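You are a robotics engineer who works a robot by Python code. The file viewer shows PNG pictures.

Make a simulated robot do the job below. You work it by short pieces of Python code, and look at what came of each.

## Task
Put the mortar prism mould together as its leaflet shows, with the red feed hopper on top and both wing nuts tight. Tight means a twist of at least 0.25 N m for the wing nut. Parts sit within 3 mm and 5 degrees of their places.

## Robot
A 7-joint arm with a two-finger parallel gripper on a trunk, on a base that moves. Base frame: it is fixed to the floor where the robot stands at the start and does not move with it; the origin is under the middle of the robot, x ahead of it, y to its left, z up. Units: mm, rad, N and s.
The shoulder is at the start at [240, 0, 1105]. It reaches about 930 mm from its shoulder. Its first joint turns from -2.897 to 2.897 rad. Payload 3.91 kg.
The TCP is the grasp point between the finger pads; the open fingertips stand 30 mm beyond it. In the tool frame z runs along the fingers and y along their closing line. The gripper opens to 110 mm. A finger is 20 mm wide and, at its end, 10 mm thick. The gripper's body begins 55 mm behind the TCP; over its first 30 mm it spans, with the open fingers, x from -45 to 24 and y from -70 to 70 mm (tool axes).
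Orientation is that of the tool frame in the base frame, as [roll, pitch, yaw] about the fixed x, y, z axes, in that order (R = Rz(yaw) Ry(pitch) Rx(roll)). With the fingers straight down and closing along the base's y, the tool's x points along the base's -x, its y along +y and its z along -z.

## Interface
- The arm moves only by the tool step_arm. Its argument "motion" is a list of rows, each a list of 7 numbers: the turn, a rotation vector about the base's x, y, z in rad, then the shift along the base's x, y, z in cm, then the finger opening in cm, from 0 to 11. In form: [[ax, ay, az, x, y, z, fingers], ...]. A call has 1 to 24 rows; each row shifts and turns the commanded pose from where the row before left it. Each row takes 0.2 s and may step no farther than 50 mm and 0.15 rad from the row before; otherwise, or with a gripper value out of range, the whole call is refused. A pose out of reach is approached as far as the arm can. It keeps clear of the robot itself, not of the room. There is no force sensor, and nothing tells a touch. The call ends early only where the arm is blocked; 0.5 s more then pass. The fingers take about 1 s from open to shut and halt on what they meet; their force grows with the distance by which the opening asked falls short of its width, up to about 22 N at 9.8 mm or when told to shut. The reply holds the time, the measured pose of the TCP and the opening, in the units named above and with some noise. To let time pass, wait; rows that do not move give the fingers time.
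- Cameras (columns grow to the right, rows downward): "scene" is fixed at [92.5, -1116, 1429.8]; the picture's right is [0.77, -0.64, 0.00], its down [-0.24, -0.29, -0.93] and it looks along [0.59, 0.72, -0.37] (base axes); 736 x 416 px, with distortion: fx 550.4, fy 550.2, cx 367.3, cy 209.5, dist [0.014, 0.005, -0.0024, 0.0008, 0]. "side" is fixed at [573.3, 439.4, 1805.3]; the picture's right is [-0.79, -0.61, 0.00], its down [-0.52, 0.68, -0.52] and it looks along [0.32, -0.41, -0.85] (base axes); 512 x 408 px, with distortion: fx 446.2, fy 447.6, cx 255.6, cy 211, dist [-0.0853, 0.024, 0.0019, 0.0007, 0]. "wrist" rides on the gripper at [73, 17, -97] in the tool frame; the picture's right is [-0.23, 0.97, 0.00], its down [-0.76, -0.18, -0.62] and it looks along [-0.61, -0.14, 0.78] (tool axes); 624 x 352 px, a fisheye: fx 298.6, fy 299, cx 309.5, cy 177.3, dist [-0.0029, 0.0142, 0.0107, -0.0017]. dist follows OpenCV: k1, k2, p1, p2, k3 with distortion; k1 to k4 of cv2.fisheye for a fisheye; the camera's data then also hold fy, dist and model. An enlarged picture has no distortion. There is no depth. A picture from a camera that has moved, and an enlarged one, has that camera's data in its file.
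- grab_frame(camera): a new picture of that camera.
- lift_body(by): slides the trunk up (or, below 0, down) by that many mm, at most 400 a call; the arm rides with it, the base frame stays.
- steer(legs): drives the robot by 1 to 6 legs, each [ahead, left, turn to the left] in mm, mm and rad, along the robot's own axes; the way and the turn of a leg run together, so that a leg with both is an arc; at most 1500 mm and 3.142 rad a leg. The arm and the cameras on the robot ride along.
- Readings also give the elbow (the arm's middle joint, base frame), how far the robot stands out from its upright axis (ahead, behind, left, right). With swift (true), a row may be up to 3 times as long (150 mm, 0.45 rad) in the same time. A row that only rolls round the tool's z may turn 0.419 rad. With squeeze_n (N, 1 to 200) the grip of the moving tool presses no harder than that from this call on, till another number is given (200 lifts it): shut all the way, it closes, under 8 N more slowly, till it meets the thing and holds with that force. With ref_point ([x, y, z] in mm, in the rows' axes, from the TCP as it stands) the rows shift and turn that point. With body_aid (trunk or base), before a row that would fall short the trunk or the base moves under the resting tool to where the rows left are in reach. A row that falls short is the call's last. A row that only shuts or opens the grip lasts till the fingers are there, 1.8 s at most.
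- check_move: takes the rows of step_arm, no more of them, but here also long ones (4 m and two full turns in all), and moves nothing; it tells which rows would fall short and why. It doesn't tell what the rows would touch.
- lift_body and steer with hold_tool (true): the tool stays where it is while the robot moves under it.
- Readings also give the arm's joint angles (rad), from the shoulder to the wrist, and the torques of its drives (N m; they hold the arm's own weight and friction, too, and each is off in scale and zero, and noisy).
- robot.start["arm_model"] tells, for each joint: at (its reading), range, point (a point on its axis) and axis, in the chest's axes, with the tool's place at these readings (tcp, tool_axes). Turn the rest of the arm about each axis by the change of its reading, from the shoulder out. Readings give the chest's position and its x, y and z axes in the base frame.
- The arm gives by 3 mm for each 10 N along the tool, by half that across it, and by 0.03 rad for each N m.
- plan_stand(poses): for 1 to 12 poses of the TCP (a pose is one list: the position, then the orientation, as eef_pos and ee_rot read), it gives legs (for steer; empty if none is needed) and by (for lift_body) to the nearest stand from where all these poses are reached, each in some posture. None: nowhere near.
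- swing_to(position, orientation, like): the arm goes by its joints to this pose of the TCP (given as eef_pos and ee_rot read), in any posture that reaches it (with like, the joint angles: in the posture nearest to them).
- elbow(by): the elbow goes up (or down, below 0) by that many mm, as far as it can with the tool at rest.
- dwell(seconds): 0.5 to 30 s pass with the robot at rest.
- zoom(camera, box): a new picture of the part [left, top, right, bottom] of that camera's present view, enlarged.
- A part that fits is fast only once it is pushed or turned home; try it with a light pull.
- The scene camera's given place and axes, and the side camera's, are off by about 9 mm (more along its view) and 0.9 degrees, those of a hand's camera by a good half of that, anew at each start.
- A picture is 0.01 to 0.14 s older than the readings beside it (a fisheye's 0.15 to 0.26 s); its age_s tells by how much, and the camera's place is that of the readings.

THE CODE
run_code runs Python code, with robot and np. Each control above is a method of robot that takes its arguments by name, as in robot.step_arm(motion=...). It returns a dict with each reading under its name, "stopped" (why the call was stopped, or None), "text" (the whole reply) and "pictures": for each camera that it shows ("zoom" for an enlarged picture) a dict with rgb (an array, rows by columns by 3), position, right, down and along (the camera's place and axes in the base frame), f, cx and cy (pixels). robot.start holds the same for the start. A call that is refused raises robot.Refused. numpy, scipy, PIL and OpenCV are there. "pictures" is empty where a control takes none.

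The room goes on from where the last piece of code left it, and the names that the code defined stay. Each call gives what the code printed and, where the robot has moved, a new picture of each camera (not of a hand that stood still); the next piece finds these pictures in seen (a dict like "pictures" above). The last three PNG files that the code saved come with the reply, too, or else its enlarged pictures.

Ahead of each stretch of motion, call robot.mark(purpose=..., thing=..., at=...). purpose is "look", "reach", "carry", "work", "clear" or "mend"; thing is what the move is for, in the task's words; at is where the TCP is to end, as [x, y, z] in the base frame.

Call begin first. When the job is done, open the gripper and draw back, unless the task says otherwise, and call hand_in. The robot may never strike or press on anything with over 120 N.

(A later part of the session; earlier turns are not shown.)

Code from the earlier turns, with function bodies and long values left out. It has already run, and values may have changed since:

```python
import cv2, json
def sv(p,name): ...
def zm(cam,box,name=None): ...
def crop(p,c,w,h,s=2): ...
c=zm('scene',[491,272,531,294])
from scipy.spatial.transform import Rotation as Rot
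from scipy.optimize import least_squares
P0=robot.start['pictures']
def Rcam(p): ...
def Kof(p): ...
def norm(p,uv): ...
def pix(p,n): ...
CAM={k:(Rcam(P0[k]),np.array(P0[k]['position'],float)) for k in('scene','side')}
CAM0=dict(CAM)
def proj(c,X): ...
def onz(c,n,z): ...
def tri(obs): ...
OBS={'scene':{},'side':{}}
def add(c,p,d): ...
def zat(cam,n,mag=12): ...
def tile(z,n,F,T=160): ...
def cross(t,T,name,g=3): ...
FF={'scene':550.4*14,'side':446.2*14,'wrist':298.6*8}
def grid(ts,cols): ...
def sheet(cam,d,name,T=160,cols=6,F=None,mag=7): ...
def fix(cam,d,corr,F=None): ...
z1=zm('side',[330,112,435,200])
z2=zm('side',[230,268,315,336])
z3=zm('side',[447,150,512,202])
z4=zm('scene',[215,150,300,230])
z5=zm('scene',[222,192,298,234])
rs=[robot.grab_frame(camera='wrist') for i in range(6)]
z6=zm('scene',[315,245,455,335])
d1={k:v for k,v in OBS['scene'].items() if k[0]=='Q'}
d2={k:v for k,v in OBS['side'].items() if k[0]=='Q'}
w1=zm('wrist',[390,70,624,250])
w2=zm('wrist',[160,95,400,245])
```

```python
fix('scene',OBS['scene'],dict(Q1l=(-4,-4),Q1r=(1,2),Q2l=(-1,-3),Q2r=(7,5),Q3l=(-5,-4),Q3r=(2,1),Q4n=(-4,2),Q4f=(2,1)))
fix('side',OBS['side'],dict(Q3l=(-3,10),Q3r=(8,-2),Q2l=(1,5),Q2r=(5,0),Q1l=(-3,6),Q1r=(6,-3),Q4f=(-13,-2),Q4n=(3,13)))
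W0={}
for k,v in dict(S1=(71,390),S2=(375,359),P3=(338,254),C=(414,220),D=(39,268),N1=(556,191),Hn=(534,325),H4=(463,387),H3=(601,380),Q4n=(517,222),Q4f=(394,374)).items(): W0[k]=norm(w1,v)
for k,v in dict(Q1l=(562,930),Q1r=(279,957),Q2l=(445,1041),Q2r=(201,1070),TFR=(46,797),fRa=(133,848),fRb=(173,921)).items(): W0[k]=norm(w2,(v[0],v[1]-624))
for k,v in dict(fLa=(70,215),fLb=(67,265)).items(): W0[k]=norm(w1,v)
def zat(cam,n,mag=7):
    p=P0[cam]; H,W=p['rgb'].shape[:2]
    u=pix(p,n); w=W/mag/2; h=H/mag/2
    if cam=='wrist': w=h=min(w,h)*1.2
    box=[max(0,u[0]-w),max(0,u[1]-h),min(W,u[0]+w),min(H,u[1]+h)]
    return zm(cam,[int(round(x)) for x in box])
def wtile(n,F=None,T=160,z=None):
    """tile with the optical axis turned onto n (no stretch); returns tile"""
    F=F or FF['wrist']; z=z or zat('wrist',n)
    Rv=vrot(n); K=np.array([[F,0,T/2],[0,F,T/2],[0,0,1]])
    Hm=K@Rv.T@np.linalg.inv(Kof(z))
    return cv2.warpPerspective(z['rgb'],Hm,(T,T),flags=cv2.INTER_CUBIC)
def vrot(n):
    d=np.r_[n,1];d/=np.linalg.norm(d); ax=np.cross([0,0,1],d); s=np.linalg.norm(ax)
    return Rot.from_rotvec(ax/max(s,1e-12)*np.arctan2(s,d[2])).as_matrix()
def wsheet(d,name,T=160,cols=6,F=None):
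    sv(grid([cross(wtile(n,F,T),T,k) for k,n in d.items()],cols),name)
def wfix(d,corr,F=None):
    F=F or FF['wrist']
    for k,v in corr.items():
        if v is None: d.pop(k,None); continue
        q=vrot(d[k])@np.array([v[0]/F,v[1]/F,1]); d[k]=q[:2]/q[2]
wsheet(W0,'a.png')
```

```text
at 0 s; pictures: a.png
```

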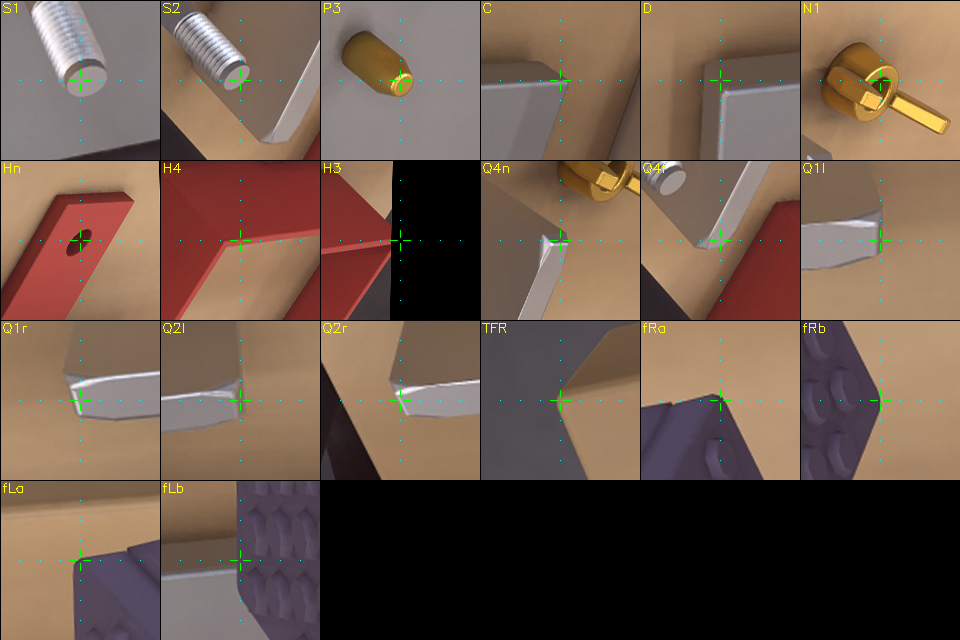

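```python
wfix(W0,dict(S1=(5,-1),S2=(-3,-3),P3=(2,4),C=(6,1),D=(1,12),N1=(-2,2),Hn=(-1,3),H4=(-13,1),H3=None,Q4n=(-1,5),Q4f=(-11,7),Q1l=(-3,2),Q1r=(-5,1),Q2l=(-4,4),Q2r=(2,4),TFR=(-4,4),fRa=(1,-7),fRb=(4,1),fLa=(-6,0),fLb=(-3,32)))
def Rt(rpy): return Rot.from_euler('xyz',rpy).as_matrix()
Rtool0=Rt([-np.pi,0,np.pi])
MR0=Rtool0.T@Rcam(P0['wrist']); MT0=np.array([73.,17,-97])
print(MR0, Rtool0.T@(P0['wrist']['position']-np.array(robot.start['eef_pos'])))
def toolpose(wp,eef=None):
    R=Rcam(wp)@MR0.T
    t=np.array(wp['position'])-R@MT0
    return R,t
FR=[dict(R=Rtool0,t=(toolpose(P0['wrist'])[1]+robot.start['eef_pos'])/2,gap=110.1,wrist=W0,
   scene={'fLa':norm(z5,(93,549-416)),'fLb':norm(z5,(188,525-416))},side={})]
SIG={'A':2,'B':2,'C':2,'D':2,'T':4,'L':4,'Q':2,'f':2}
def sigof(k): return SIG.get(k[0],1)*(1.5 if k in('H1','H2','H3','H4') else 1)
PTS={}
for k in set(OBS['scene'])|set(OBS['side']):
    o=[(c_,OBS[c_][k]) for c_ in OBS if k in OBS[c_]]
    PTS[k]=tri(o)[0] if len(o)>1 else onz(o[0][0],o[0][1],{'T':838,'D':850,'S':904}.get(k[0],880))
GP={}  # extra gripper features in the tool frame
def gpt(k,gap,sh,gp):
    if k in gp: return gp[k]
    return np.array([sh[0]*(1 if k[2]=='a' else -1),(gap/2+sh[1])*(1 if k[1]=='L' else -1),sh[2]])
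SAMEZ=[['A','B','C','D'],['P1','P2','P3','P4'],['S1','S2'],['W1n','W1f','W2n','W2f'],['Hf','Hn'],['H1','H2','H3','H4'],['N1','N2'],['N1a','N1b','N2a','N2b'],['Q1l','Q1r','Q2l','Q2r','Q3l','Q3r','Q4n','Q4f'],['TFL','TFR','TBR','TBL']]
EXTRA=[]
def bundle(verbose=True):
    global PTS,MR,MT,SH,GP
    ks=sorted(PTS); gk=sorted(GP); nf=len(FR)
    def un(x):
        cams={c_:(Rot.from_rotvec(x[6*i:6*i+3]/1000).as_matrix()@CAM0[c_][0],CAM0[c_][1]+x[6*i+3:6*i+6]) for i,c_ in enumerate(('scene','side'))}
        mr=Rot.from_rotvec(x[12:15]/1000).as_matrix()@MR0; mt=MT0+x[15:18]; sh=np.array([10,0,30.])+x[18:21]
        i=21; fr=[(Rot.from_rotvec(x[i+6*j:i+6*j+3]/1000).as_matrix()@f_['R'],f_['t']+x[i+6*j+3:i+6*j+6]) for j,f_ in enumerate(FR)]
        i+=6*nf; pts={k:x[i+3*j:i+3*j+3] for j,k in enumerate(ks)}
        i+=3*len(ks); gp={k:x[i+3*j:i+3*j+3] for j,k in enumerate(gk)}
        return cams,mr,mt,sh,fr,pts,gp
    def res(x,lab=None):
        cams,mr,mt,sh,fr,pts,gp=un(x); r=[]
        def ob(cam,n,X,F,k,tag):
            q=(X-cam[1])@cam[0]; d=np.r_[n,1]; e=(q/np.linalg.norm(q)-d/np.linalg.norm(d))*F/(1.5*sigof(k)); r.append(e)
            if lab is not None: lab.append((tag,k,np.linalg.norm(e)))
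        for c_ in OBS:
            for k,n in OBS[c_].items(): ob(cams[c_],n,pts[k],FF[c_],k,c_)
        for j,f_ in enumerate(FR):
            R,t=fr[j]
            for c_ in('wrist','scene','side'):
                cam=(R@mr,t+R@mt) if c_=='wrist' else cams[c_]
                for k,n in f_[c_].items():
                    if k in pts: ob(cam,n,pts[k],FF[c_],k,c_+str(j))
                    else: ob(cam,n,t+R@gpt(k,f_['gap'],sh,gp),FF[c_]/(3 if c_=='wrist' else 1),k,c_+str(j))
            r.append(x[21+6*j:21+6*j+3]/f_.get('sr',1.5)); r.append(x[21+6*j+3:21+6*j+6]/f_.get('st',0.5))
        r+=[x[0:3]/10,x[3:6]/7,x[6:9]/10,x[9:12]/7,x[12:15]/6,x[15:18]/4,x[18:21]/[1.5,0.5,0.7]]
        for g in SAMEZ:
            z=np.array([pts[k][2] for k in g]); r.append((z-z.mean())/(0.5 if g[0][0]=='T' else 0.1))
        P=pts; L=lambda a_,b_: np.linalg.norm(P[a_]-P[b_])
        cen=(P['P1']+P['P2']+P['P3']+P['P4'])/4
        r+=[(P['P1']+P['P3']-P['P2']-P['P4'])[:2]/.1,[(L('P1','P3')-L('P2','P4'))/.1],((P['S1']+P['S2'])/2-cen)[:2]/.1,((P['A']+P['C'])/2-cen)[:2]/.3,((P['B']+P['D'])/2-cen)[:2]/.3,
            [(L('P1','P4')-L('W1n','W1f'))/.1,(L('P1','P4')-L('W2n','W2f'))/.1,(L('S1','S2')-L('Hn','Hf'))/.1,(P['S1']-P['S2'])@(P['P1']-P['P4'])/180/.1]]
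        for e in EXTRA: r.append(np.atleast_1d(e(pts)))
        return np.concatenate(r)
    x0=np.r_[np.zeros(21+6*nf),np.concatenate([PTS[k] for k in ks]+[GP[k] for k in gk])]
    s=least_squares(res,x0,loss='soft_l1',f_scale=2)
    cams,MR,MT,SH,fr,pts,gp=un(s.x); CAM.update(cams); PTS={k:v.copy() for k,v in pts.items()}; GP={k:v.copy() for k,v in gp.items()}
    for f_,q in zip(FR,fr): f_['fit']=q
    lab=[];res(s.x,lab)
    C=np.linalg.inv(s.jac.T@s.jac); sd=np.sqrt(np.diag(C))
    if verbose:
        print('cost',s.cost,'n',len(lab)); print('scene',s.x[:6],'side',s.x[6:12],'\nmount',s.x[12:18],sd[12:18],'SH',SH)
        for j in range(nf): print(' fr',j,s.x[21+6*j:27+6*j])
        print('worst',[(a_,b_,round(e,1)) for a_,b_,e in sorted(lab,key=lambda q:-q[2])[:8]])
        for j,k in enumerate(ks):
            if verbose==True or k in verbose: print(k,PTS[k],sd[21+6*nf+3*j:24+6*nf+3*j])
        for k in gk: print(k,GP[k])
bundle()
```

```text
[[-0.23 -0.76 -0.61]
 [ 0.97 -0.18 -0.14]
 [ 0.   -0.62  0.78]] [ 71.9  17.4 -96.7]
cost 28.90403375269355 n 98
scene [-2.54 15.26 -6.09  8.09 -3.47 -3.62] side [-0.65  0.64  7.4   1.19 -1.9  -0.83] 
mount [ 0.36 -9.57  5.34 -5.48 -4.7   2.42] [1.75 2.3  3.34 0.6  0.51 1.15] SH [ 9.64  0.57 29.89]
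 fr 0 [-0.   -0.36 -0.3  -0.04  0.03  0.02]
worst [('wrist0', 'N1', np.float64(6.2)), ('wrist0', 'Q4f', np.float64(1.7)), ('wrist0', 'Hn', np.float64(1.4)), ('scene', 'N1a', np.float64(1.0)), ('scene', 'B', np.float64(1.0)), ('scene', 'P2', np.float64(1.0)), ('side', 'N1', np.float64(1.0)), ('scene', 'H4', np.float64(1.0))]
A [ 857.18 -231.21  833.79] [2.05 1.48 1.68]
B [883.95  85.51 833.79] [2.54 2.5  1.68]
C [672.88 103.3  833.77] [1.84 2.3  1.68]
D [ 646.31 -213.49  833.77] [1.17 1.03 1.68]
H1 [1042.38  188.92  859.47] [3.37 3.16 1.65]
H2 [1063.91  333.8   859.45] [3.74 3.77 1.65]
H3 [900.11 359.32 859.46] [3.18 3.66 1.65]
H4 [877.53 214.11 859.45] [2.75 3.   1.64]
Hf [1104.25  253.32  825.32] [3.73 3.51 1.76]
Hn [838.42 294.69 825.32] [2.81 3.3  1.76]
LBL [994.39 -38.3  825.01] [2.99 2.46 2.1 ]
LBR [ 923.51 -451.97  824.07] [2.62 1.97 2.01]
LTL [1141.34  -63.62 1084.04] [3.58 2.74 1.5 ]
LTR [1069.5  -476.69 1083.97] [3.23 2.39 1.34]
N1 [676.82 205.14 831.61] [2.11 2.76 1.68]
N1a [670.37 185.56 844.51] [2.04 2.66 1.63]
N1b [683.42 224.41 844.47] [2.17 2.85 1.63]
N2 [ 977.61 -533.35  831.65] [2.72 2.05 1.68]
N2a [ 997.79 -530.15  844.46] [2.8  2.1  1.63]
N2b [ 956.93 -536.88  844.49] [2.62 2.   1.63]
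P1 [ 848.76 -161.38  851.  ] [2.02 1.54 1.59]
P2 [864.06  17.94 850.96] [2.31 2.15 1.6 ]
P3 [681.31  33.55 851.  ] [1.66 1.97 1.59]
P4 [ 665.99 -145.77  851.01] [1.27 1.24 1.59]
Q1l [ 695.1  -275.85  859.12] [1.33 0.99 1.57]
Q1r [ 676.2 -441.4  859.1] [1.35 1.07 1.57]
Q2l [ 770.36 -359.43  859.11] [1.67 1.16 1.57]
Q2r [ 758.98 -525.32  859.1 ] [1.79 1.48 1.57]
Q3l [ 867.74 -317.54  859.11] [2.11 1.47 1.57]
Q3r [ 823.34 -476.93  859.11] [2.01 1.54 1.57]
Q4f [842.77 138.68 859.11] [2.48 2.65 1.57]
Q4n [677.49 152.24 859.12] [1.98 2.54 1.57]
S1 [ 753.59 -197.93  889.13] [1.57 1.23 1.46]
S2 [776.49  70.12 889.14] [2.07 2.23 1.47]
TBL [1262.36  392.86  818.75] [4.89 4.49 2.04]
TBR [1179.26 -598.56  818.74] [4.82 3.23 2.08]
TFL [648.88 444.06 818.74] [3.5  6.21 2.08]
TFR [ 564.94 -545.99  818.72] [1.48 1.52 1.99]
W1f [1157.66   38.21  859.38] [3.65 2.9  1.63]
W1n [974.69  51.21 859.39] [2.84 2.5  1.63]
W2f [1151.42  122.93  859.38] [3.73 3.14 1.63]
W2n [968.2  131.9  859.36] [2.94 2.79 1.63]
at 0 s; pictures: none, as the robot has not moved
```

```python
def pose(x,y,z,psi): return [x,y,z,np.pi,0,np.deg2rad(psi)]
poses=[pose(1066,45,857,-4),pose(1060,127,857,-3),pose(757,-154,872,-185),pose(773,26,872,-5),pose(690,-58,872,-95),pose(686,-359,857,-96),pose(846,-397,857,-105),pose(960,201,857,-9),pose(677,205,851,-19),pose(978,-533,851,-81),pose(754,-198,912,0),pose(776,70,912,0)]
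print(robot.plan_stand(poses=poses)['text'])
z7=zm('scene',[0,0,300,260]); sv(z7,'a.png')
z8=zm('scene',[150,190,460,416]); sv(z8,'b.png')
z9=zm('scene',[185,45,300,185]); sv(z9,'c.png')
```

```text
legs: [[375.0, -150.0, 0.0]]
by: -300.0
at 0 s; pictures: scene, wrist, side, a.png, b.png, c.png
```

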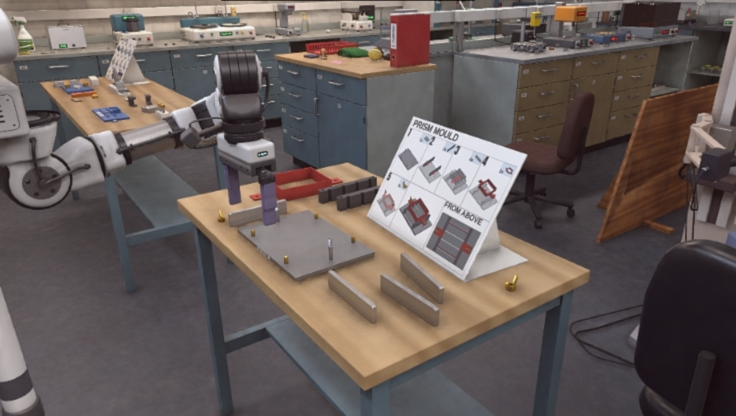

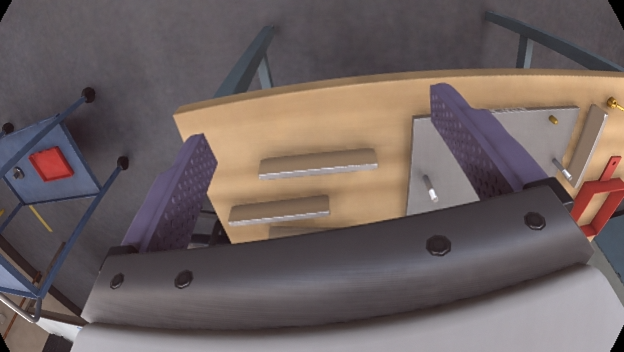

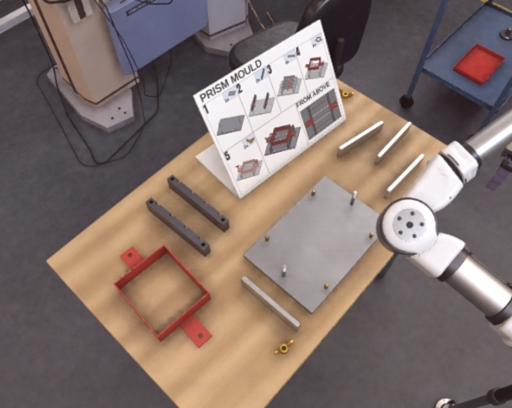

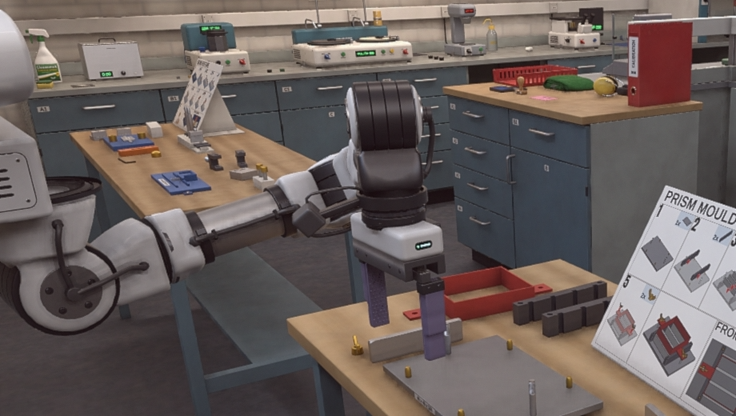

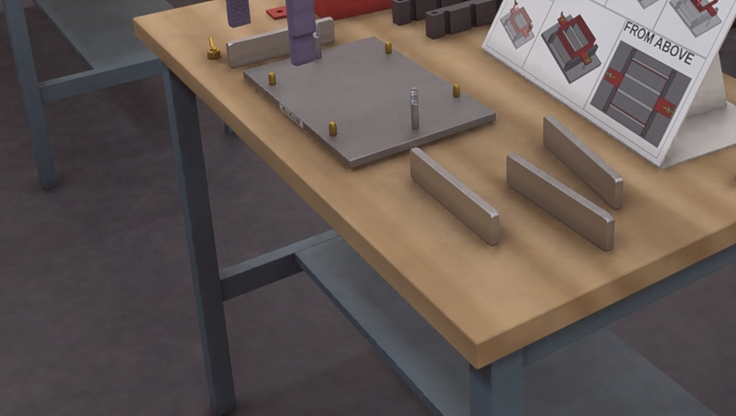

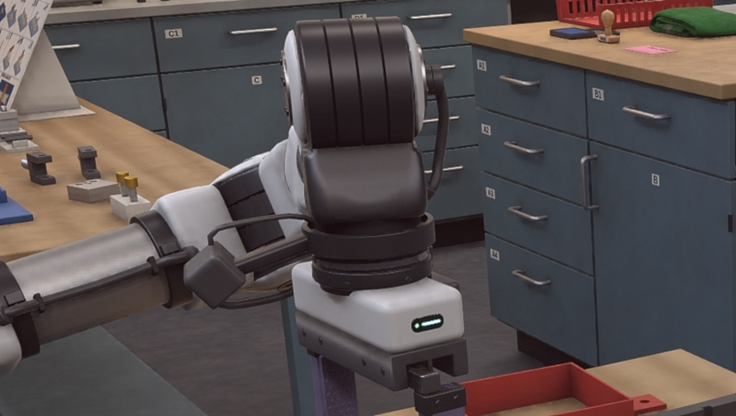

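```python
for p_ in poses: print(p_[:3],round(np.rad2deg(p_[5])),robot.plan_stand(poses=[p_])['text'].replace('\n',' '))
AM=robot.start['arm_model']
def fk(q,chest=(140,0,1105)):
    R=np.eye(3);t=np.zeros(3);pts=[]
    for i in range(7):
        a_=np.array(AM['axis'][i]);p_=np.array(AM['point'][i]); pts.append(R@p_+t+chest)
        Ri=Rot.from_rotvec(a_/np.linalg.norm(a_)*(q[i]-AM['at'][i])).as_matrix()
        t=R@(p_-Ri@p_)+t;R=R@Ri
    return R@np.array(AM['tcp'])+t+chest,R@np.array(AM['tool_axes']).T,pts
print(fk([0,np.pi/2,0,0,0,0,0]))
print(fk([0,1.0,0,1.0,0,1.0,0]))
# shelf's front edge
for uv in ((297,259),(470,405),(232,408)):
    n=norm(z8,uv); print([onz('scene',n,z) for z in (0,250,300,350)])
```

```text
[1066, 45, 857] -4 legs: [[300.0, 0.0, 0.0]] by: 0.0
[1060, 127, 857] -3 legs: [[300.0, 0.0, 0.0]] by: 0.0
[757, -154, 872] -185 legs: [] by: 0.0
[773, 26, 872] -5 legs: [] by: 0.0
[690, -58, 872] -95 legs: [] by: 0.0
[686, -359, 857] -96 legs: [] by: 0.0
[846, -397, 857] -105 legs: [[150.0, -75.0, 0.0]] by: 0.0
[960, 201, 857] -9 legs: [[150.0, 150.0, 0.0]] by: 0.0
[677, 205, 851] -19 legs: [] by: 0.0
[978, -533, 851] -81 legs: [[225.0, -300.0, 0.0]] by: 0.0
[754, -198, 912] 0 legs: [] by: 0.0
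[776, 70, 912] 0 legs: [] by: 0.0
(array([1164.98,   -0.06, 1104.94]), array([[ 0., -0.,  1.],
       [-0.,  1.,  0.],
       [-1., -0.,  0.]]), [array([ 240.,    0., 1205.]), array([ 240.,    0., 1105.]), array([ 347.98,    0.01, 1105.03]), array([ 599.95,   -0.06, 1140.29]), array([ 715.14,   -0.08, 1104.95]), array([ 959.98,   -0.06, 1104.92]), array([1029.98,   -0.06, 1104.93])])
(array([ 932.95,   -0.03, 1260.83]), array([[ 0.99,  0.  ,  0.14],
       [-0.  ,  1.  ,  0.  ],
       [-0.14, -0.  ,  0.99]]), [array([ 240.,    0., 1205.]), array([ 240.,    0., 1105.]), array([ 330.88,    0.01, 1046.68]), array([561.95,  -0.06, 940.21]), array([681.41,  -0.08, 956.01]), array([ 904.05,   -0.05, 1057.88]), array([ 913.92,   -0.05, 1127.18])])
[array([1057.09,  742.87,    0.  ]), array([889.42, 416.41, 250.  ]), array([855.89, 351.12, 300.  ]), array([822.36, 285.83, 350.  ])]
[array([1065.26,   94.91,    0.  ]), array([ 896.16, -117.96,  250.  ]), array([ 862.34, -160.54,  300.  ]), array([ 828.52, -203.11,  350.  ])]
[array([706.39, 390.86,   0.  ]), array([600.2 , 126.11, 250.  ]), array([578.96,  73.16, 300.  ]), array([557.72,  20.21, 350.  ])]
at 0 s; pictures: scene, wrist, side
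```

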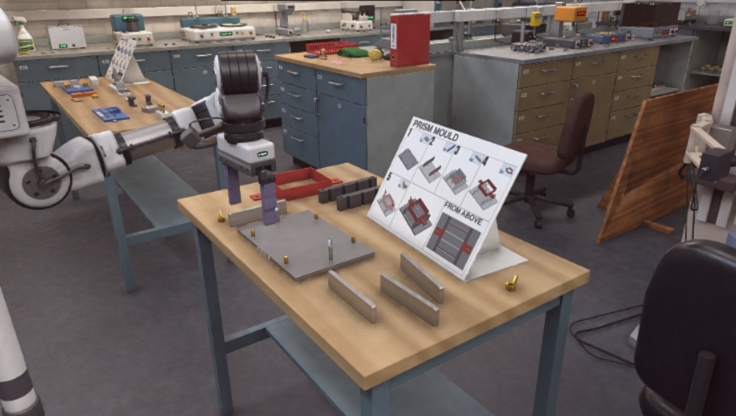

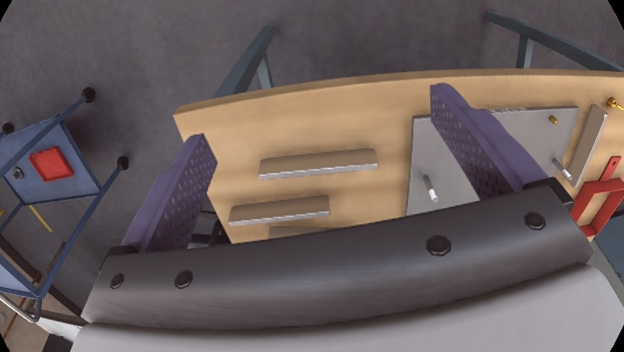

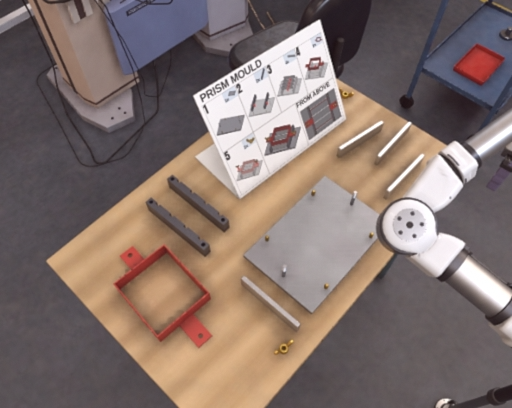

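```python
def Rof(s): return Rot.from_rotvec([s[4],s[5],0]).as_matrix()@Rt([np.pi,0,np.deg2rad(s[3])])
def sof(R,t,near=0):
    z=R[:,2]; ax=np.cross([0,0,-1],z); sn=np.linalg.norm(ax); tv=ax/max(sn,1e-12)*np.arcsin(min(1,sn))
    R2=Rot.from_rotvec(-tv).as_matrix()@R; psi=np.rad2deg(np.arctan2(R2[1,0],R2[0,0])); psi=(psi-near+180)%360-180+near
    return np.r_[t,psi,tv[:2]]
CS=np.array([502.5,-324,1090.8,-180,0,0,110.])   # commanded: x y z psi tiltx tilty gap
def full(w,prev):
    s=prev.copy()
    if isinstance(w,dict):
        for k,v in w.items(): s[['x','y','z','psi','tx','ty','g'].index(k)]=v
    else:
        w=list(w)
        if len(w)==7: s[:]=w
        else:
            s[:min(4,len(w))]=w[:4]
            if len(w)==5: s[6]=w[4]
    return s
def plan(wps,v=200,w=0.72,blend=40,ramp=0.5,start=None,vend=None):
    S=[CS.copy() if start is None else np.array(start,float)]
    for q in wps: S.append(full(q,S[-1]))
    vs=list(v) if np.ndim(v) else [v]*len(wps)
    bl=list(blend) if np.ndim(blend) else [blend]*len(wps)
    L=[np.linalg.norm(S[i+1][:3]-S[i][:3])+1e-6 for i in range(len(wps))]
    pts=[S[0]];vv=[]
    for i in range(len(wps)):
        if i<len(wps)-1:
            f1=min(bl[i]/L[i],0.5 if i>0 else 0.9);f2=min(bl[i]/L[i+1],0.5 if i<len(wps)-2 else 0.9)
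            a_=S[i+1]+(S[i]-S[i+1])*f1;b_=S[i+1]+(S[i+2]-S[i+1])*f2
        else: a_=S[i+1]
        p0=pts[-1]
        for u in np.linspace(0,1,41)[1:]: pts.append(p0+(a_-p0)*u);vv.append(vs[i])
        if i<len(wps)-1:
            for u in np.linspace(0,1,41)[1:]: pts.append((1-u)**2*a_+2*u*(1-u)*S[i+1]+u*u*b_);vv.append(vs[i]*(1-u)+vs[i+1]*u)
    pts=np.array(pts);d=np.diff(pts,axis=0)
    ang=np.sqrt(np.deg2rad(d[:,3])**2+d[:,4]**2+d[:,5]**2)
    dt=np.maximum(np.maximum(np.linalg.norm(d[:,:3],axis=1)/np.array(vv),ang/w),np.abs(d[:,6])/100)+1e-9
    T=np.r_[0,np.cumsum(dt)];tot=T[-1]
    r=min(ramp,tot) ; N=max(1,int(np.ceil((tot+r)/0.2))); TT=N*0.2
    tt=np.arange(1,N+1)*0.2
    if r>1e-6:
        vp=tot/(TT-r); s=np.where(tt<r,vp*tt**2/2/r,np.where(tt>TT-r,tot-vp*(TT-tt)**2/2/r,vp*(tt-r/2)))
    else: s=tt/TT*tot
    s[-1]=tot
    out=np.array([np.interp(s,T,pts[:,k]) for k in range(7)]).T
    return np.vstack([S[0],out])
def rows(st):
    o=[]
    for a_,b_ in zip(st[:-1],st[1:]):
        o.append([float(x) for x in np.r_[Rot.from_matrix(Rof(b_)@Rof(a_).T).as_rotvec(),(b_[:3]-a_[:3])/10,np.clip(b_[6]/10,0,11)]])
    return o
LOG=[]
def meas(r):
    return sof(Rt(r['ee_rot']),np.array(r['eef_pos']),CS[3])
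def show(r):
    m=meas(r); print('t',r['t'],'stopped',r['stopped'],'gap',r['finger_gap'],'\n cmd',CS[:4],CS[4:6]*1000,'\n eef',m[:4],m[4:]*1000)
    if 'wrist' in r['pictures']:
        c_=sof(*toolpose(r['pictures']['wrist']),CS[3]); print(' cam',c_[:4],c_[4:]*1000)
    print(' q',r['joint angles'],'tau',r['joint torques'],'elbow',r['elbow'],'chest',r['chest position'])
def run(st,quiet=False,**kw):
    global CS,LAST
    R_=rows(st); n=len(R_); k=int(np.ceil(n/24)); per=int(np.ceil(n/k))
    for i in range(0,n,per):
        r=robot.step_arm(motion=R_[i:i+per],**kw); CS=st[min(n,i+per)].copy(); LAST=r; LOG.append((CS.copy(),{a_:b_ for a_,b_ in r.items() if a_!='pictures'},{a_:b_ for a_,b_ in r['pictures'].get('wrist',{}).items() if a_!='rgb'}))
        if r['stopped']: print('STOPPED',r['text']); break
    if not quiet: print(n,'rows'); show(r)
    return r
def go(wps,v=200,w=0.72,blend=40,ramp=0.5,quiet=False,**kw): return run(plan(wps,v,w,blend,ramp),quiet,**kw)
def chk(wps,off=(0,0)):
    S=[CS.copy()]
    for q in wps:
        s=full(q,S[-1]); s[:2]-=off
        n=int(abs(s[3]-S[-1][3])//150)+1; p0=S[-1]
        for j in range(n): S.append(p0+(s-p0)*(j+1)/n)
    print(robot.check_move(motion=rows(np.array(S)))['text'])
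off=(170,60)
chk([(900,30,1000,-184,50),(1066,45,950,-184),(1066,45,857,-184),(1066,45,950,-184),(757,-154,950,-5),(757,-154,872,-5),(757,-154,950,-5),(1060,127,950,-3),(1060,127,857,-3),(773,26,950,-5),(773,26,872,-5),(760,145,857,-5),(690,-58,950,-95),(690,-58,872,-95),(846,-397,857,-105)],off)
```

```text
every row is in reach
at 0 s; pictures: scene, wrist, side
```

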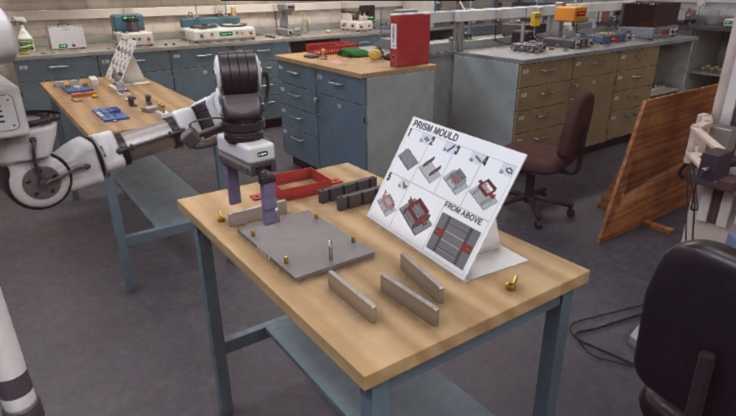

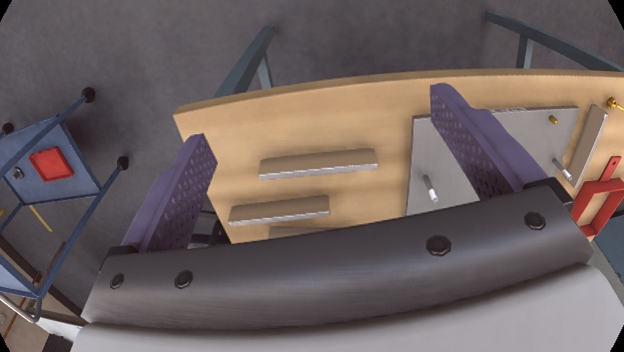

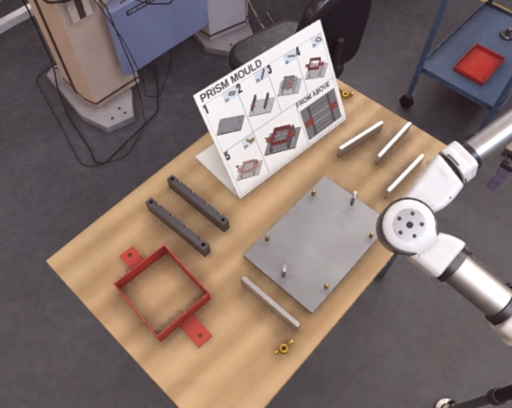

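```python
zg=zm('scene',[215,140,280,178])
g0={'gLED':norm(z4,(376,24)),'gs1':norm(z4,(179,37)),'gs2':norm(z4,(208,51)),'gs3':norm(z4,(287,89)),'gs4':norm(z4,(316,104))}
sheet('scene',g0,'a.png')
gw={'gs1':norm(P0['wrist'],(534.5,221)),'gs2':norm(P0['wrist'],(438.5,245)),'gs3':norm(P0['wrist'],(183,279)),'gs4':norm(P0['wrist'],(116.5,281))}
wsheet(gw,'b.png',T=240)
sv(zg,'c.png')
```

```text
at 0 s; pictures: a.png, b.png, c.png
```

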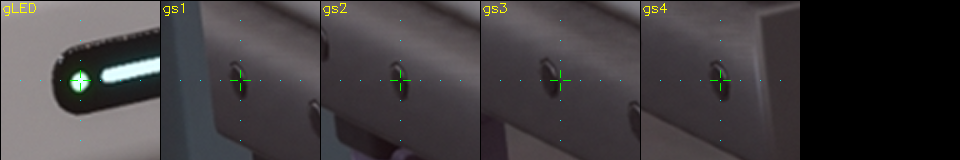

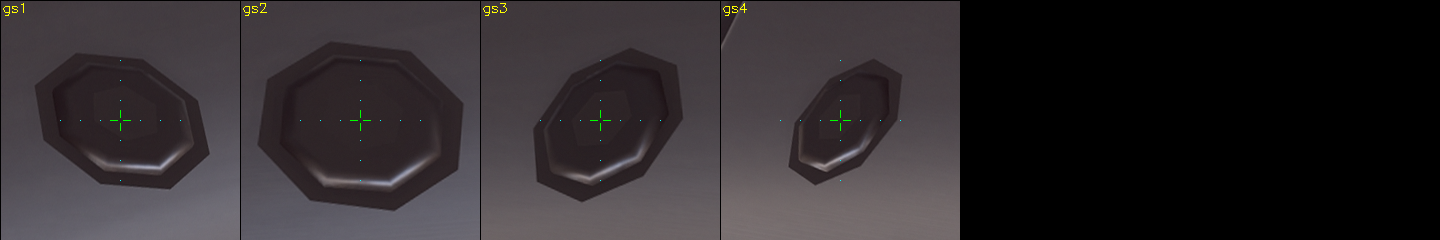

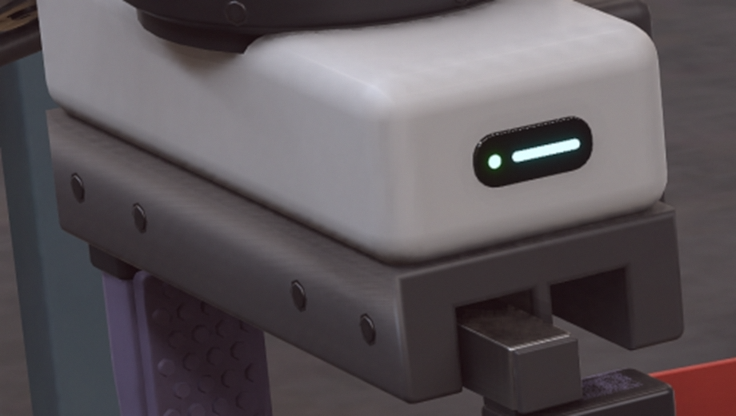

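```python
fix('scene',g0,dict(gLED=(0,1),gs1=(-3,0),gs2=(-1,0),gs3=(-10,-3)))
wfix(gw,dict(gs1=(4,-5),gs3=(2,-2),gs4=(0,-3)))
FR[0]['scene'].update(g0); FR[0]['wrist'].update(gw)
GP.update(gLED=np.array([8,-66,-92.]),gs1=np.array([24,55,-65.]),gs2=np.array([24,30,-65.]),gs3=np.array([24,-30,-65.]),gs4=np.array([24,-55,-65.]))
robot.mark(purpose='reach',thing='first side wall',at=[1066,45,857])
r=robot.steer(legs=[[170,60,0]]); print(r['text']); show(r); LAST=r
```

```text
t: 1.8
eef_pos: [671.2, -264.7, 1090.7]
ee_rot: [-3.14, 0.0, 3.141]
finger_gap: 110.1
joint angles: [-0.073, 1.667, 1.115, 1.963, 1.292, 1.948, 1.175]
joint torques: [1.36, 14.71, -6.44, -0.5, -0.08, -0.29, 0.02]
elbow: [766.8, 51.6, 1154.4]
trunk travel left (down, up): [-620.0, 63.0]
robot x, y, heading: [169.4, 59.8, 0.005]
stands out: [664.0, 340.0, 340.0, 394.0]
chest position: [309.8, 59.4, 1105.0]
chest axes: [[1.0, 0.0001, -0.0003], [-0.0001, 1.0, -0.0001], [0.0003, 0.0001, 1.0]]
t 1.8 stopped None gap 110.1 
 cmd [ 502.5 -324.  1090.8 -180. ] [0. 0.] 
 eef [ 671.2  -264.7  1090.7  -180.03] [-1.59  0.  ]
 q [-0.073, 1.667, 1.115, 1.963, 1.292, 1.948, 1.175] tau [1.36, 14.71, -6.44, -0.5, -0.08, -0.29, 0.02] elbow [766.8, 51.6, 1154.4] chest [309.8, 59.4, 1105.0]
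at 2 s; pictures: scene, wrist, side
```

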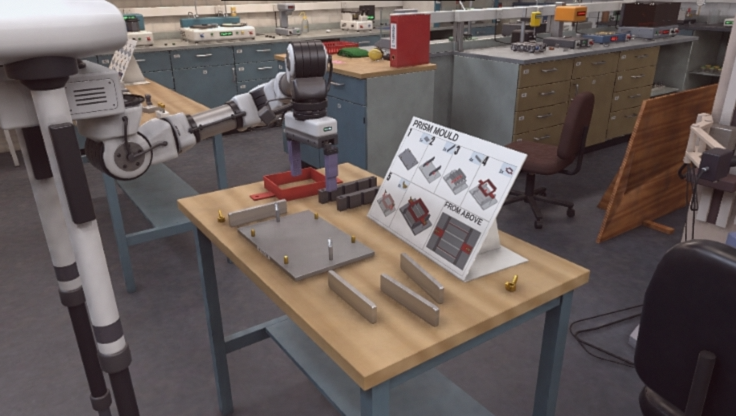

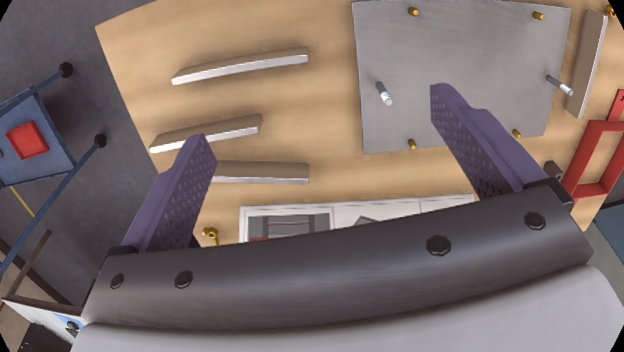

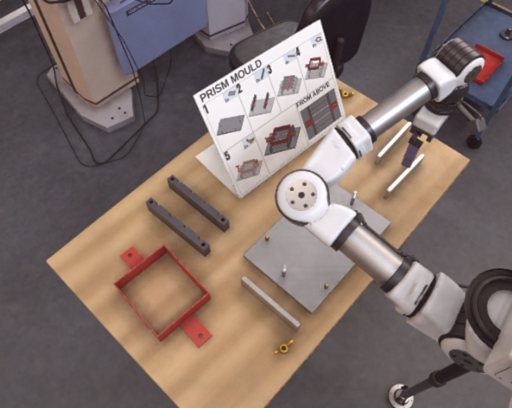

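```python
def curpose():
    wp=robot.grab_frame(camera='wrist')['pictures']['wrist']
    R,t=toolpose(wp); return R,t,wp
def newframe(wk=(),sk=(),dk=(),T=160,F=None):
    global NF
    R,t,wp=curpose(); e=np.array(LAST['eef_pos']); print('cam-based tcp',t,'eef',e,'cam-eef in tool',(wp['position']-e)@R,'rot',sof(R,t,CS[3])[3:]*[1,1000,1000])
    NF=dict(R=R,t=(t+e)/2,gap=LAST['finger_gap'],wrist={},scene={},side={})
    X=lambda k: PTS[k] if k in PTS else NF['t']+R@gpt(k,NF['gap'],SH,GP)
    for k in wk: NF['wrist'][k]=proj((R@MR,NF['t']+R@MT),X(k))
    for k in sk: NF['scene'][k]=proj('scene',X(k))
    for k in dk: NF['side'][k]=proj('side',X(k))
    ts=[]
    for k,n in list(NF['wrist'].items()):
        u=pix(P0['wrist'],n)
        if not(2<u[0]<622 and 2<u[1]<350): print('out',k); del NF['wrist'][k]; continue
        ts.append(cross(wtile(n,F,T),T,'w '+k))
    ts+=[cross(tile(zat('scene',n),n,FF['scene'],T),T,'sc '+k) for k,n in NF['scene'].items()]
    ts+=[cross(tile(zat('side',n),n,FF['side'],T),T,'sd '+k) for k,n in NF['side'].items()]
    sv(grid(ts,960//T),'a.png')
def commit(w={},sc={},sd={},F=None):
    NF['wrist']={k:v for k,v in NF['wrist'].items() if k in w}; wfix(NF['wrist'],w,F)
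    for c_,cc in(('scene',sc),('side',sd)):
        NF[c_]={k:v for k,v in NF[c_].items() if k in cc}; fix(c_,NF[c_],cc)
    FR.append(NF)
bundle(verbose=['P1'])
CS[:3]=[671.7,-264.5,1090.7]
newframe(['P1','P2','P3','P4','S1','S2','A','D','C','Q1l','Q1r','Q2l','Q2r','Q3l','N2','N2a','N2b','Q4n','Q4f','W1n','H1','H4','LBR','TFR'],['S2','gLED','gs1','gs2','gs3','gs4','fLa','fLb'],['fRa','fRb','fLa','fLb'])
```

```text
cost 29.26750238327432 n 107
scene [-2.49 15.24 -6.24  8.   -3.19 -3.77] side [-0.66  0.7   7.2   1.27 -2.14 -0.99] 
mount [ 0.5  -9.2   5.59 -5.47 -4.65  2.21] [1.74 1.87 3.25 0.6  0.5  0.98] SH [ 9.64  0.63 29.89]
 fr 0 [-0.04 -0.34 -0.28 -0.04  0.03  0.02]
worst [('wrist0', 'N1', np.float64(6.3)), ('wrist0', 'Q4f', np.float64(1.7)), ('wrist0', 'Hn', np.float64(1.3)), ('scene', 'N1a', np.float64(1.1)), ('scene', 'B', np.float64(1.0)), ('scene', 'P2', np.float64(1.0)), ('side', 'N1', np.float64(1.0)), ('side', 'Q1l', np.float64(1.0))]
P1 [ 848.58 -161.51  851.11] [1.95 1.51 1.56]
gLED [ 19.   -79.62 -96.15]
gs1 [ 23.22  46.28 -64.33]
gs2 [ 23.21  25.41 -64.39]
gs3 [ 23.35 -25.22 -64.44]
gs4 [ 23.44 -46.   -64.5 ]
cam-based tcp [ 672.74 -261.6  1090.68] eef [ 671.2 -264.7 1090.7] cam-eef in tool [ 71.46  20.1  -96.98] rot [-179.99   -0.09   -2.45]
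out D
at 2 s; pictures: a.png
```

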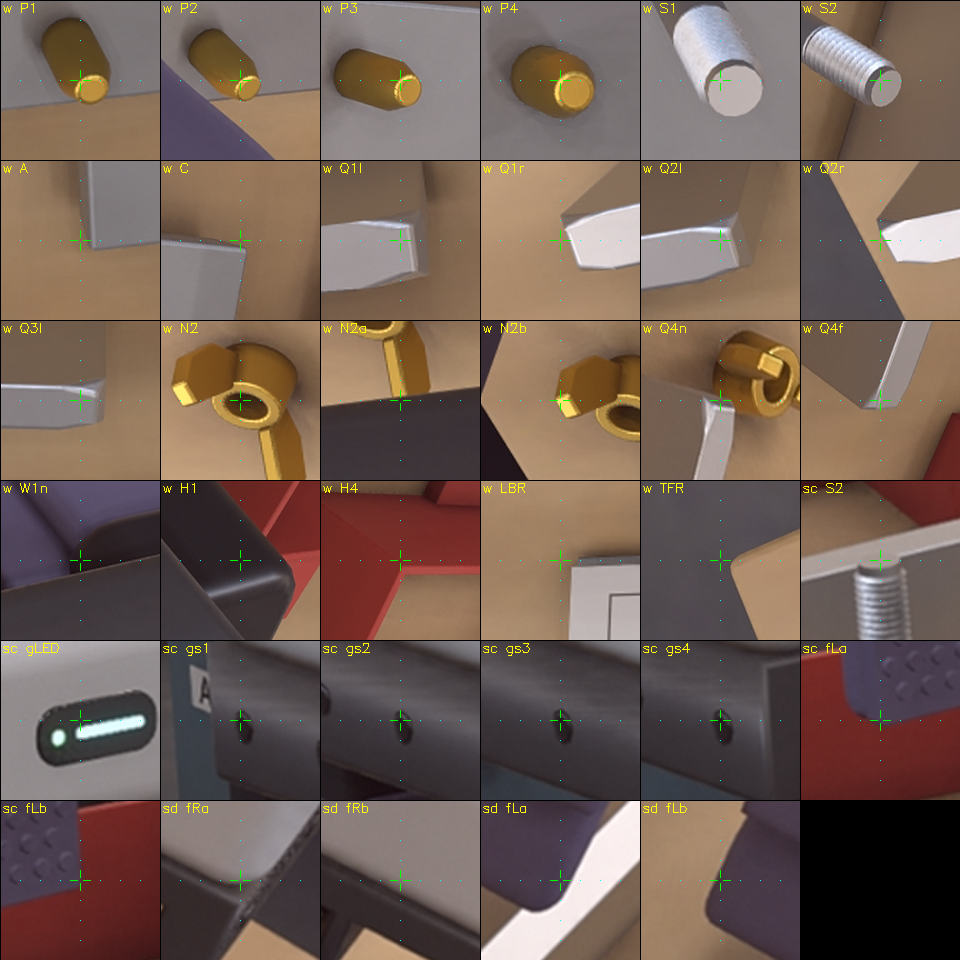

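```python
NF['R']=Rt(LAST['ee_rot']);NF['t']=np.array(LAST['eef_pos']);NF['sr']=1.0
FR[0]['t']=np.array(robot.start['eef_pos']);FR[0]['R']=Rt(robot.start['ee_rot']);FR[0]['sr']=1.0
FR[0]['wrist'].pop('N1')
commit(dict(P1=(11,9),P2=(7,8),P3=(8,10),P4=(14,10),S1=(14,10),S2=(6,8),A=(13,9),C=(5,10),Q1l=(11,8),Q1r=(13,8),Q2l=(12,7),Q2r=(9,6),Q3l=(14,6),N2=(6,6),N2b=(8,6),Q4n=(2,8),Q4f=(-3,6),H4=(1,11),LBR=(11,8),TFR=(8,5)),
 dict(S2=(0,4),gLED=(-22,18),gs1=(5,7),gs2=(4,8),gs3=(4,8),gs4=(4,8),fLb=(1,9)))
bundle()
wp=robot.grab_frame(camera='wrist')['pictures']['wrist']; print(wp['position'],Rcam(wp)*1000, Rcam(P0['wrist'])*1000, seen['wrist']['position'])
```

```text
cost 27.648528808877074 n 133
scene [-2.16 14.76 -5.99  6.98 -5.04 -3.34] side [-0.48  0.48  7.35  1.01 -0.27  1.1 ] 
mount [-1.51 -9.98  3.89 -5.16 -5.03  1.98] [1.01 1.12 2.51 0.43 0.41 0.85] SH [ 9.64  0.73 29.92]
 fr 0 [-0.36 -0.2  -0.53  0.08  0.14  0.2 ]
 fr 1 [ 0.4   0.04  0.43 -0.12 -0.12 -0.19]
worst [('wrist1', 'Q4f', np.float64(2.0)), ('scene1', 'S2', np.float64(1.8)), ('wrist1', 'H4', np.float64(1.7)), ('scene', 'S1', np.float64(1.2)), ('scene', 'N1a', np.float64(1.2)), ('wrist0', 'Q4f', np.float64(1.2)), ('scene', 'Q4f', np.float64(1.1)), ('scene', 'B', np.float64(1.1))]
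A [ 857.77 -230.69  833.66] [1.1  0.9  1.23]
B [884.57  86.63 833.67] [1.48 1.58 1.23]
C [672.97 104.31 833.64] [1.15 1.45 1.23]
D [ 646.29 -213.23  833.64] [0.69 0.71 1.23]
H1 [1043.27  190.19  859.56] [2.   2.04 1.24]
H2 [1064.85  335.37  859.54] [2.28 2.45 1.24]
H3 [900.71 360.93 859.54] [2.   2.35 1.24]
H4 [878.22 215.36 859.53] [1.66 1.91 1.23]
Hf [1105.27  254.73  825.38] [2.22 2.28 1.3 ]
Hn [838.84 296.19 825.37] [1.74 2.09 1.3 ]
LBL [995.17 -37.48 824.99] [1.87 1.73 1.74]
LBR [ 924.33 -451.82  823.86] [1.64 1.33 1.57]
LTL [1142.34  -62.88 1084.58] [2.22 1.91 1.4 ]
LTR [1070.37 -476.81 1084.34] [2.09 1.71 1.25]
N1 [677.18 206.41 831.55] [1.36 1.73 1.23]
N1a [670.53 186.81 844.39] [1.31 1.67 1.19]
N1b [683.61 225.75 844.36] [1.4  1.79 1.19]
N2 [ 978.23 -533.61  831.57] [1.59 1.32 1.23]
N2a [ 998.56 -530.33  844.34] [1.65 1.36 1.19]
N2b [ 957.62 -537.02  844.36] [1.53 1.29 1.19]
P1 [ 849.29 -160.83  850.92] [1.06 0.91 1.17]
P2 [864.58  18.88 850.88] [1.28 1.33 1.17]
P3 [681.41  34.47 850.91] [0.98 1.21 1.17]
P4 [ 666.11 -145.25  850.91] [0.68 0.72 1.17]
Q1l [ 695.16 -275.91  858.95] [0.7  0.62 1.15]
Q1r [ 676.44 -441.57  858.92] [0.8  0.77 1.15]
Q2l [ 770.64 -359.44  858.93] [0.9  0.74 1.15]
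Q2r [ 759.28 -525.64  858.92] [1.07 1.02 1.15]
Q3l [ 868.26 -317.1   858.93] [1.15 0.91 1.15]
Q3r [ 823.78 -477.04  858.93] [1.19 1.06 1.15]
Q4f [843.22 139.55 858.91] [1.48 1.69 1.15]
Q4n [677.54 153.34 858.93] [1.26 1.61 1.15]
S1 [ 753.93 -197.52  888.95] [0.8  0.71 1.1 ]
S2 [776.78  71.15 888.92] [1.19 1.37 1.1 ]
TBL [1263.73  394.57  818.77] [3.13 3.06 1.55]
TBR [1180.22 -598.91  818.74] [3.63 2.44 1.59]
TFL [648.96 445.73 818.74] [2.81 5.27 1.59]
TFR [ 564.82 -546.56  818.7 ] [1.09 1.2  1.46]
W1f [1158.78   39.17  859.48] [2.1  1.88 1.22]
W1n [975.41  52.2  859.49] [1.61 1.58 1.21]
W2f [1152.53  124.07  859.49] [2.17 2.04 1.22]
W2n [968.91 133.06 859.46] [1.7  1.77 1.22]
gLED [  5.72 -55.37 -87.89]
gs1 [ 23.01  46.43 -64.32]
gs2 [ 23.14  25.28 -64.41]
gs3 [ 23.37 -25.64 -64.47]
gs4 [ 23.46 -46.48 -64.51]
[ 599.5 -244.6 1187.5] [[ 226.69  761.5   607.23]
 [ 973.97 -177.5  -141.01]
 [   0.4   623.38 -781.92]] [[ 226.87  762.99  605.29]
 [ 973.92 -177.7  -141.05]
 [  -0.06  621.5  -783.41]] [ 599.5 -244.6 1187.5]
at 2 s; pictures: none, as the robot has not moved
```

```python
def boxpts(x,y,z,n=7): return np.array(np.meshgrid(np.linspace(*x,n),np.linspace(*y,n),np.linspace(*z,n))).reshape(3,-1).T
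th=np.linspace(0,2*np.pi,24)
HAND=np.vstack([boxpts((-45,24),(-70,70),(-110,-55)),boxpts((50,100),(-10,45),(-125,-75)),np.array([[55*np.cos(a_),55*np.sin(a_),z] for a_ in th for z in np.linspace(-260,-110,6)])])
def leafclear(st,extra=None):
    o=PTS['LBR'];u=PTS['LBL']-o;v=PTS['LTR']-o;best=(1e9,None)
    for s in st:
        g=s[6]/2+16; P=np.vstack([HAND,boxpts((-10,10),(-g,g),(-55,30),3)]+([extra] if extra is not None else []))@Rof(s).T+s[:3]-o
        a_=np.clip(P@u/(u@u),0,1);b_=np.clip(P@v/(v@v),0,1); d=np.linalg.norm(P-a_[:,None]*u-b_[:,None]*v,axis=1).min()
        if d<best[0]: best=(round(d,1),s[:4])
    return best
def axis(a_,b_):
    d=PTS[b_]-PTS[a_]; return (PTS[a_]+PTS[b_])/2,np.rad2deg(np.arctan2(d[1],d[0]))
cW,aW=axis('W1n','W1f'); print(cW,aW)
st=plan([(900,20,1020,-183,60),(cW[0],cW[1],975,aW-180,50),(cW[0],cW[1],925,aW-180,50)],v=[230,220,150],blend=[120,40,0]); print(len(st),leafclear(st),leafclear([full((cW[0],cW[1],857,aW-180,50),CS)]))
print(robot.check_move(motion=rows(st))['text'])
robot.mark(purpose='reach',thing='first side wall',at=[1067,46,857])
r=run(st)
```

```text
[1067.1    45.69  859.48] -4.065861320023208
17 (np.float64(26.7), array([1067.1 ,   45.69,  925.  , -184.07])) (np.float64(23.3), array([1067.1 ,   45.69,  857.  , -184.07]))
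every row is in reach
16 rows
t 5.4 stopped None gap 50.4 
 cmd [1067.1    45.69  925.   -184.07] [0. 0.] 
 eef [1066.6    47.1   924.8  -184.16] [0.81 2.95]
 q [-0.503, 1.616, 1.567, 1.047, 1.532, 1.6, 2.67] tau [1.63, 21.88, -6.21, 0.49, 0.02, -0.37, -0.01] elbow [743.3, 202.0, 1122.0] chest [310.0, 60.7, 1103.2]
at 5 s; pictures: scene, wrist, side
```

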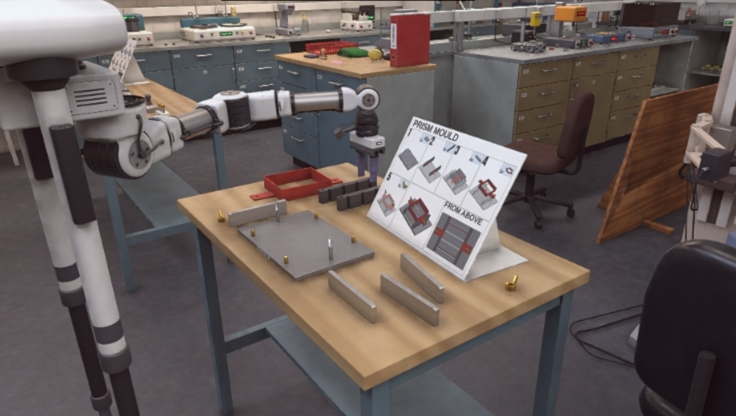

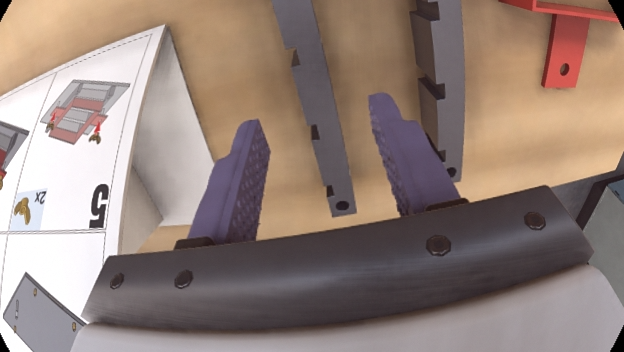

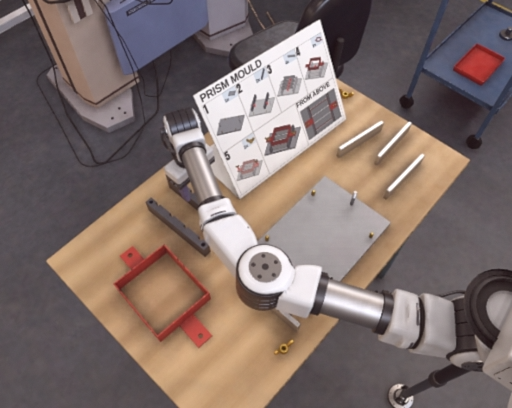

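```python
def newframe(wk=(),sk=(),dk=(),T=160,F=None):
    global NF
    R=Rt(LAST['ee_rot']);t=np.array(LAST['eef_pos'])
    NF=dict(R=R,t=t,gap=LAST['finger_gap'],wrist={},scene={},side={},sr=1.0)
    X=lambda k: PTS[k] if k in PTS else NF['t']+R@gpt(k,NF['gap'],SH,GP)
    for k in wk: NF['wrist'][k]=proj((R@MR,NF['t']+R@MT),X(k))
    for k in sk: NF['scene'][k]=proj('scene',X(k))
    for k in dk: NF['side'][k]=proj('side',X(k))
    ts=[]
    for k,n in list(NF['wrist'].items()):
        u=pix(P0['wrist'],n)
        if not(2<u[0]<622 and 2<u[1]<350): print('out',k); del NF['wrist'][k]; continue
        ts.append(cross(wtile(n,F,T),T,'w '+k))
    ts+=[cross(tile(zat('scene',n),n,FF['scene'],T),T,'sc '+k) for k,n in NF['scene'].items()]
    ts+=[cross(tile(zat('side',n),n,FF['side'],T),T,'sd '+k) for k,n in NF['side'].items()]
    sv(grid(ts,960//T),'a.png')
print(LAST['text'])
R,t,wp=curpose(); print(t,sof(R,t,-180)[3:]*[1,1000,1000])
f_=fk(LAST['joint angles'],LAST['chest position']); print(sof(f_[1],f_[0],-180)*[1,1,1,1,1000,1000])
newframe(['W1f','W2f','Hf','LBL','fLa','fLb','fRa','fRb'],['gLED','gs1','gs2','gs3','gs4'],['P1','P4'])
wz=zm('wrist',[200,0,440,240]); sv(wz,'b.png')
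```

```text
t: 5.4
eef_pos: [1066.6, 47.1, 924.8]
ee_rot: [3.141, -0.003, 3.069]
finger_gap: 50.4
joint angles: [-0.503, 1.616, 1.567, 1.047, 1.532, 1.6, 2.67]
joint torques: [1.63, 21.88, -6.21, 0.49, 0.02, -0.37, -0.01]
elbow: [743.3, 202.0, 1122.0]
joints allow a turn about the tool's z of: [0.175, -5.585]
trunk travel left (down, up): [-620.0, 63.0]
robot x, y, heading: [167.5, 56.0, 0.002]
stands out: [948.0, 340.0, 340.0, 340.0]
chest position: [310.0, 60.7, 1103.2]
chest axes: [[1.0, 0.0001, 0.0], [-0.0001, 1.0, -0.0001], [0.0, 0.0001, 1.0]]
[1067.84   46.83  925.33] [-184.24    0.88    2.06]
[1067.38   46.93  925.28 -184.19    0.37    3.6 ]
at 5 s; pictures: a.png, b.png
```

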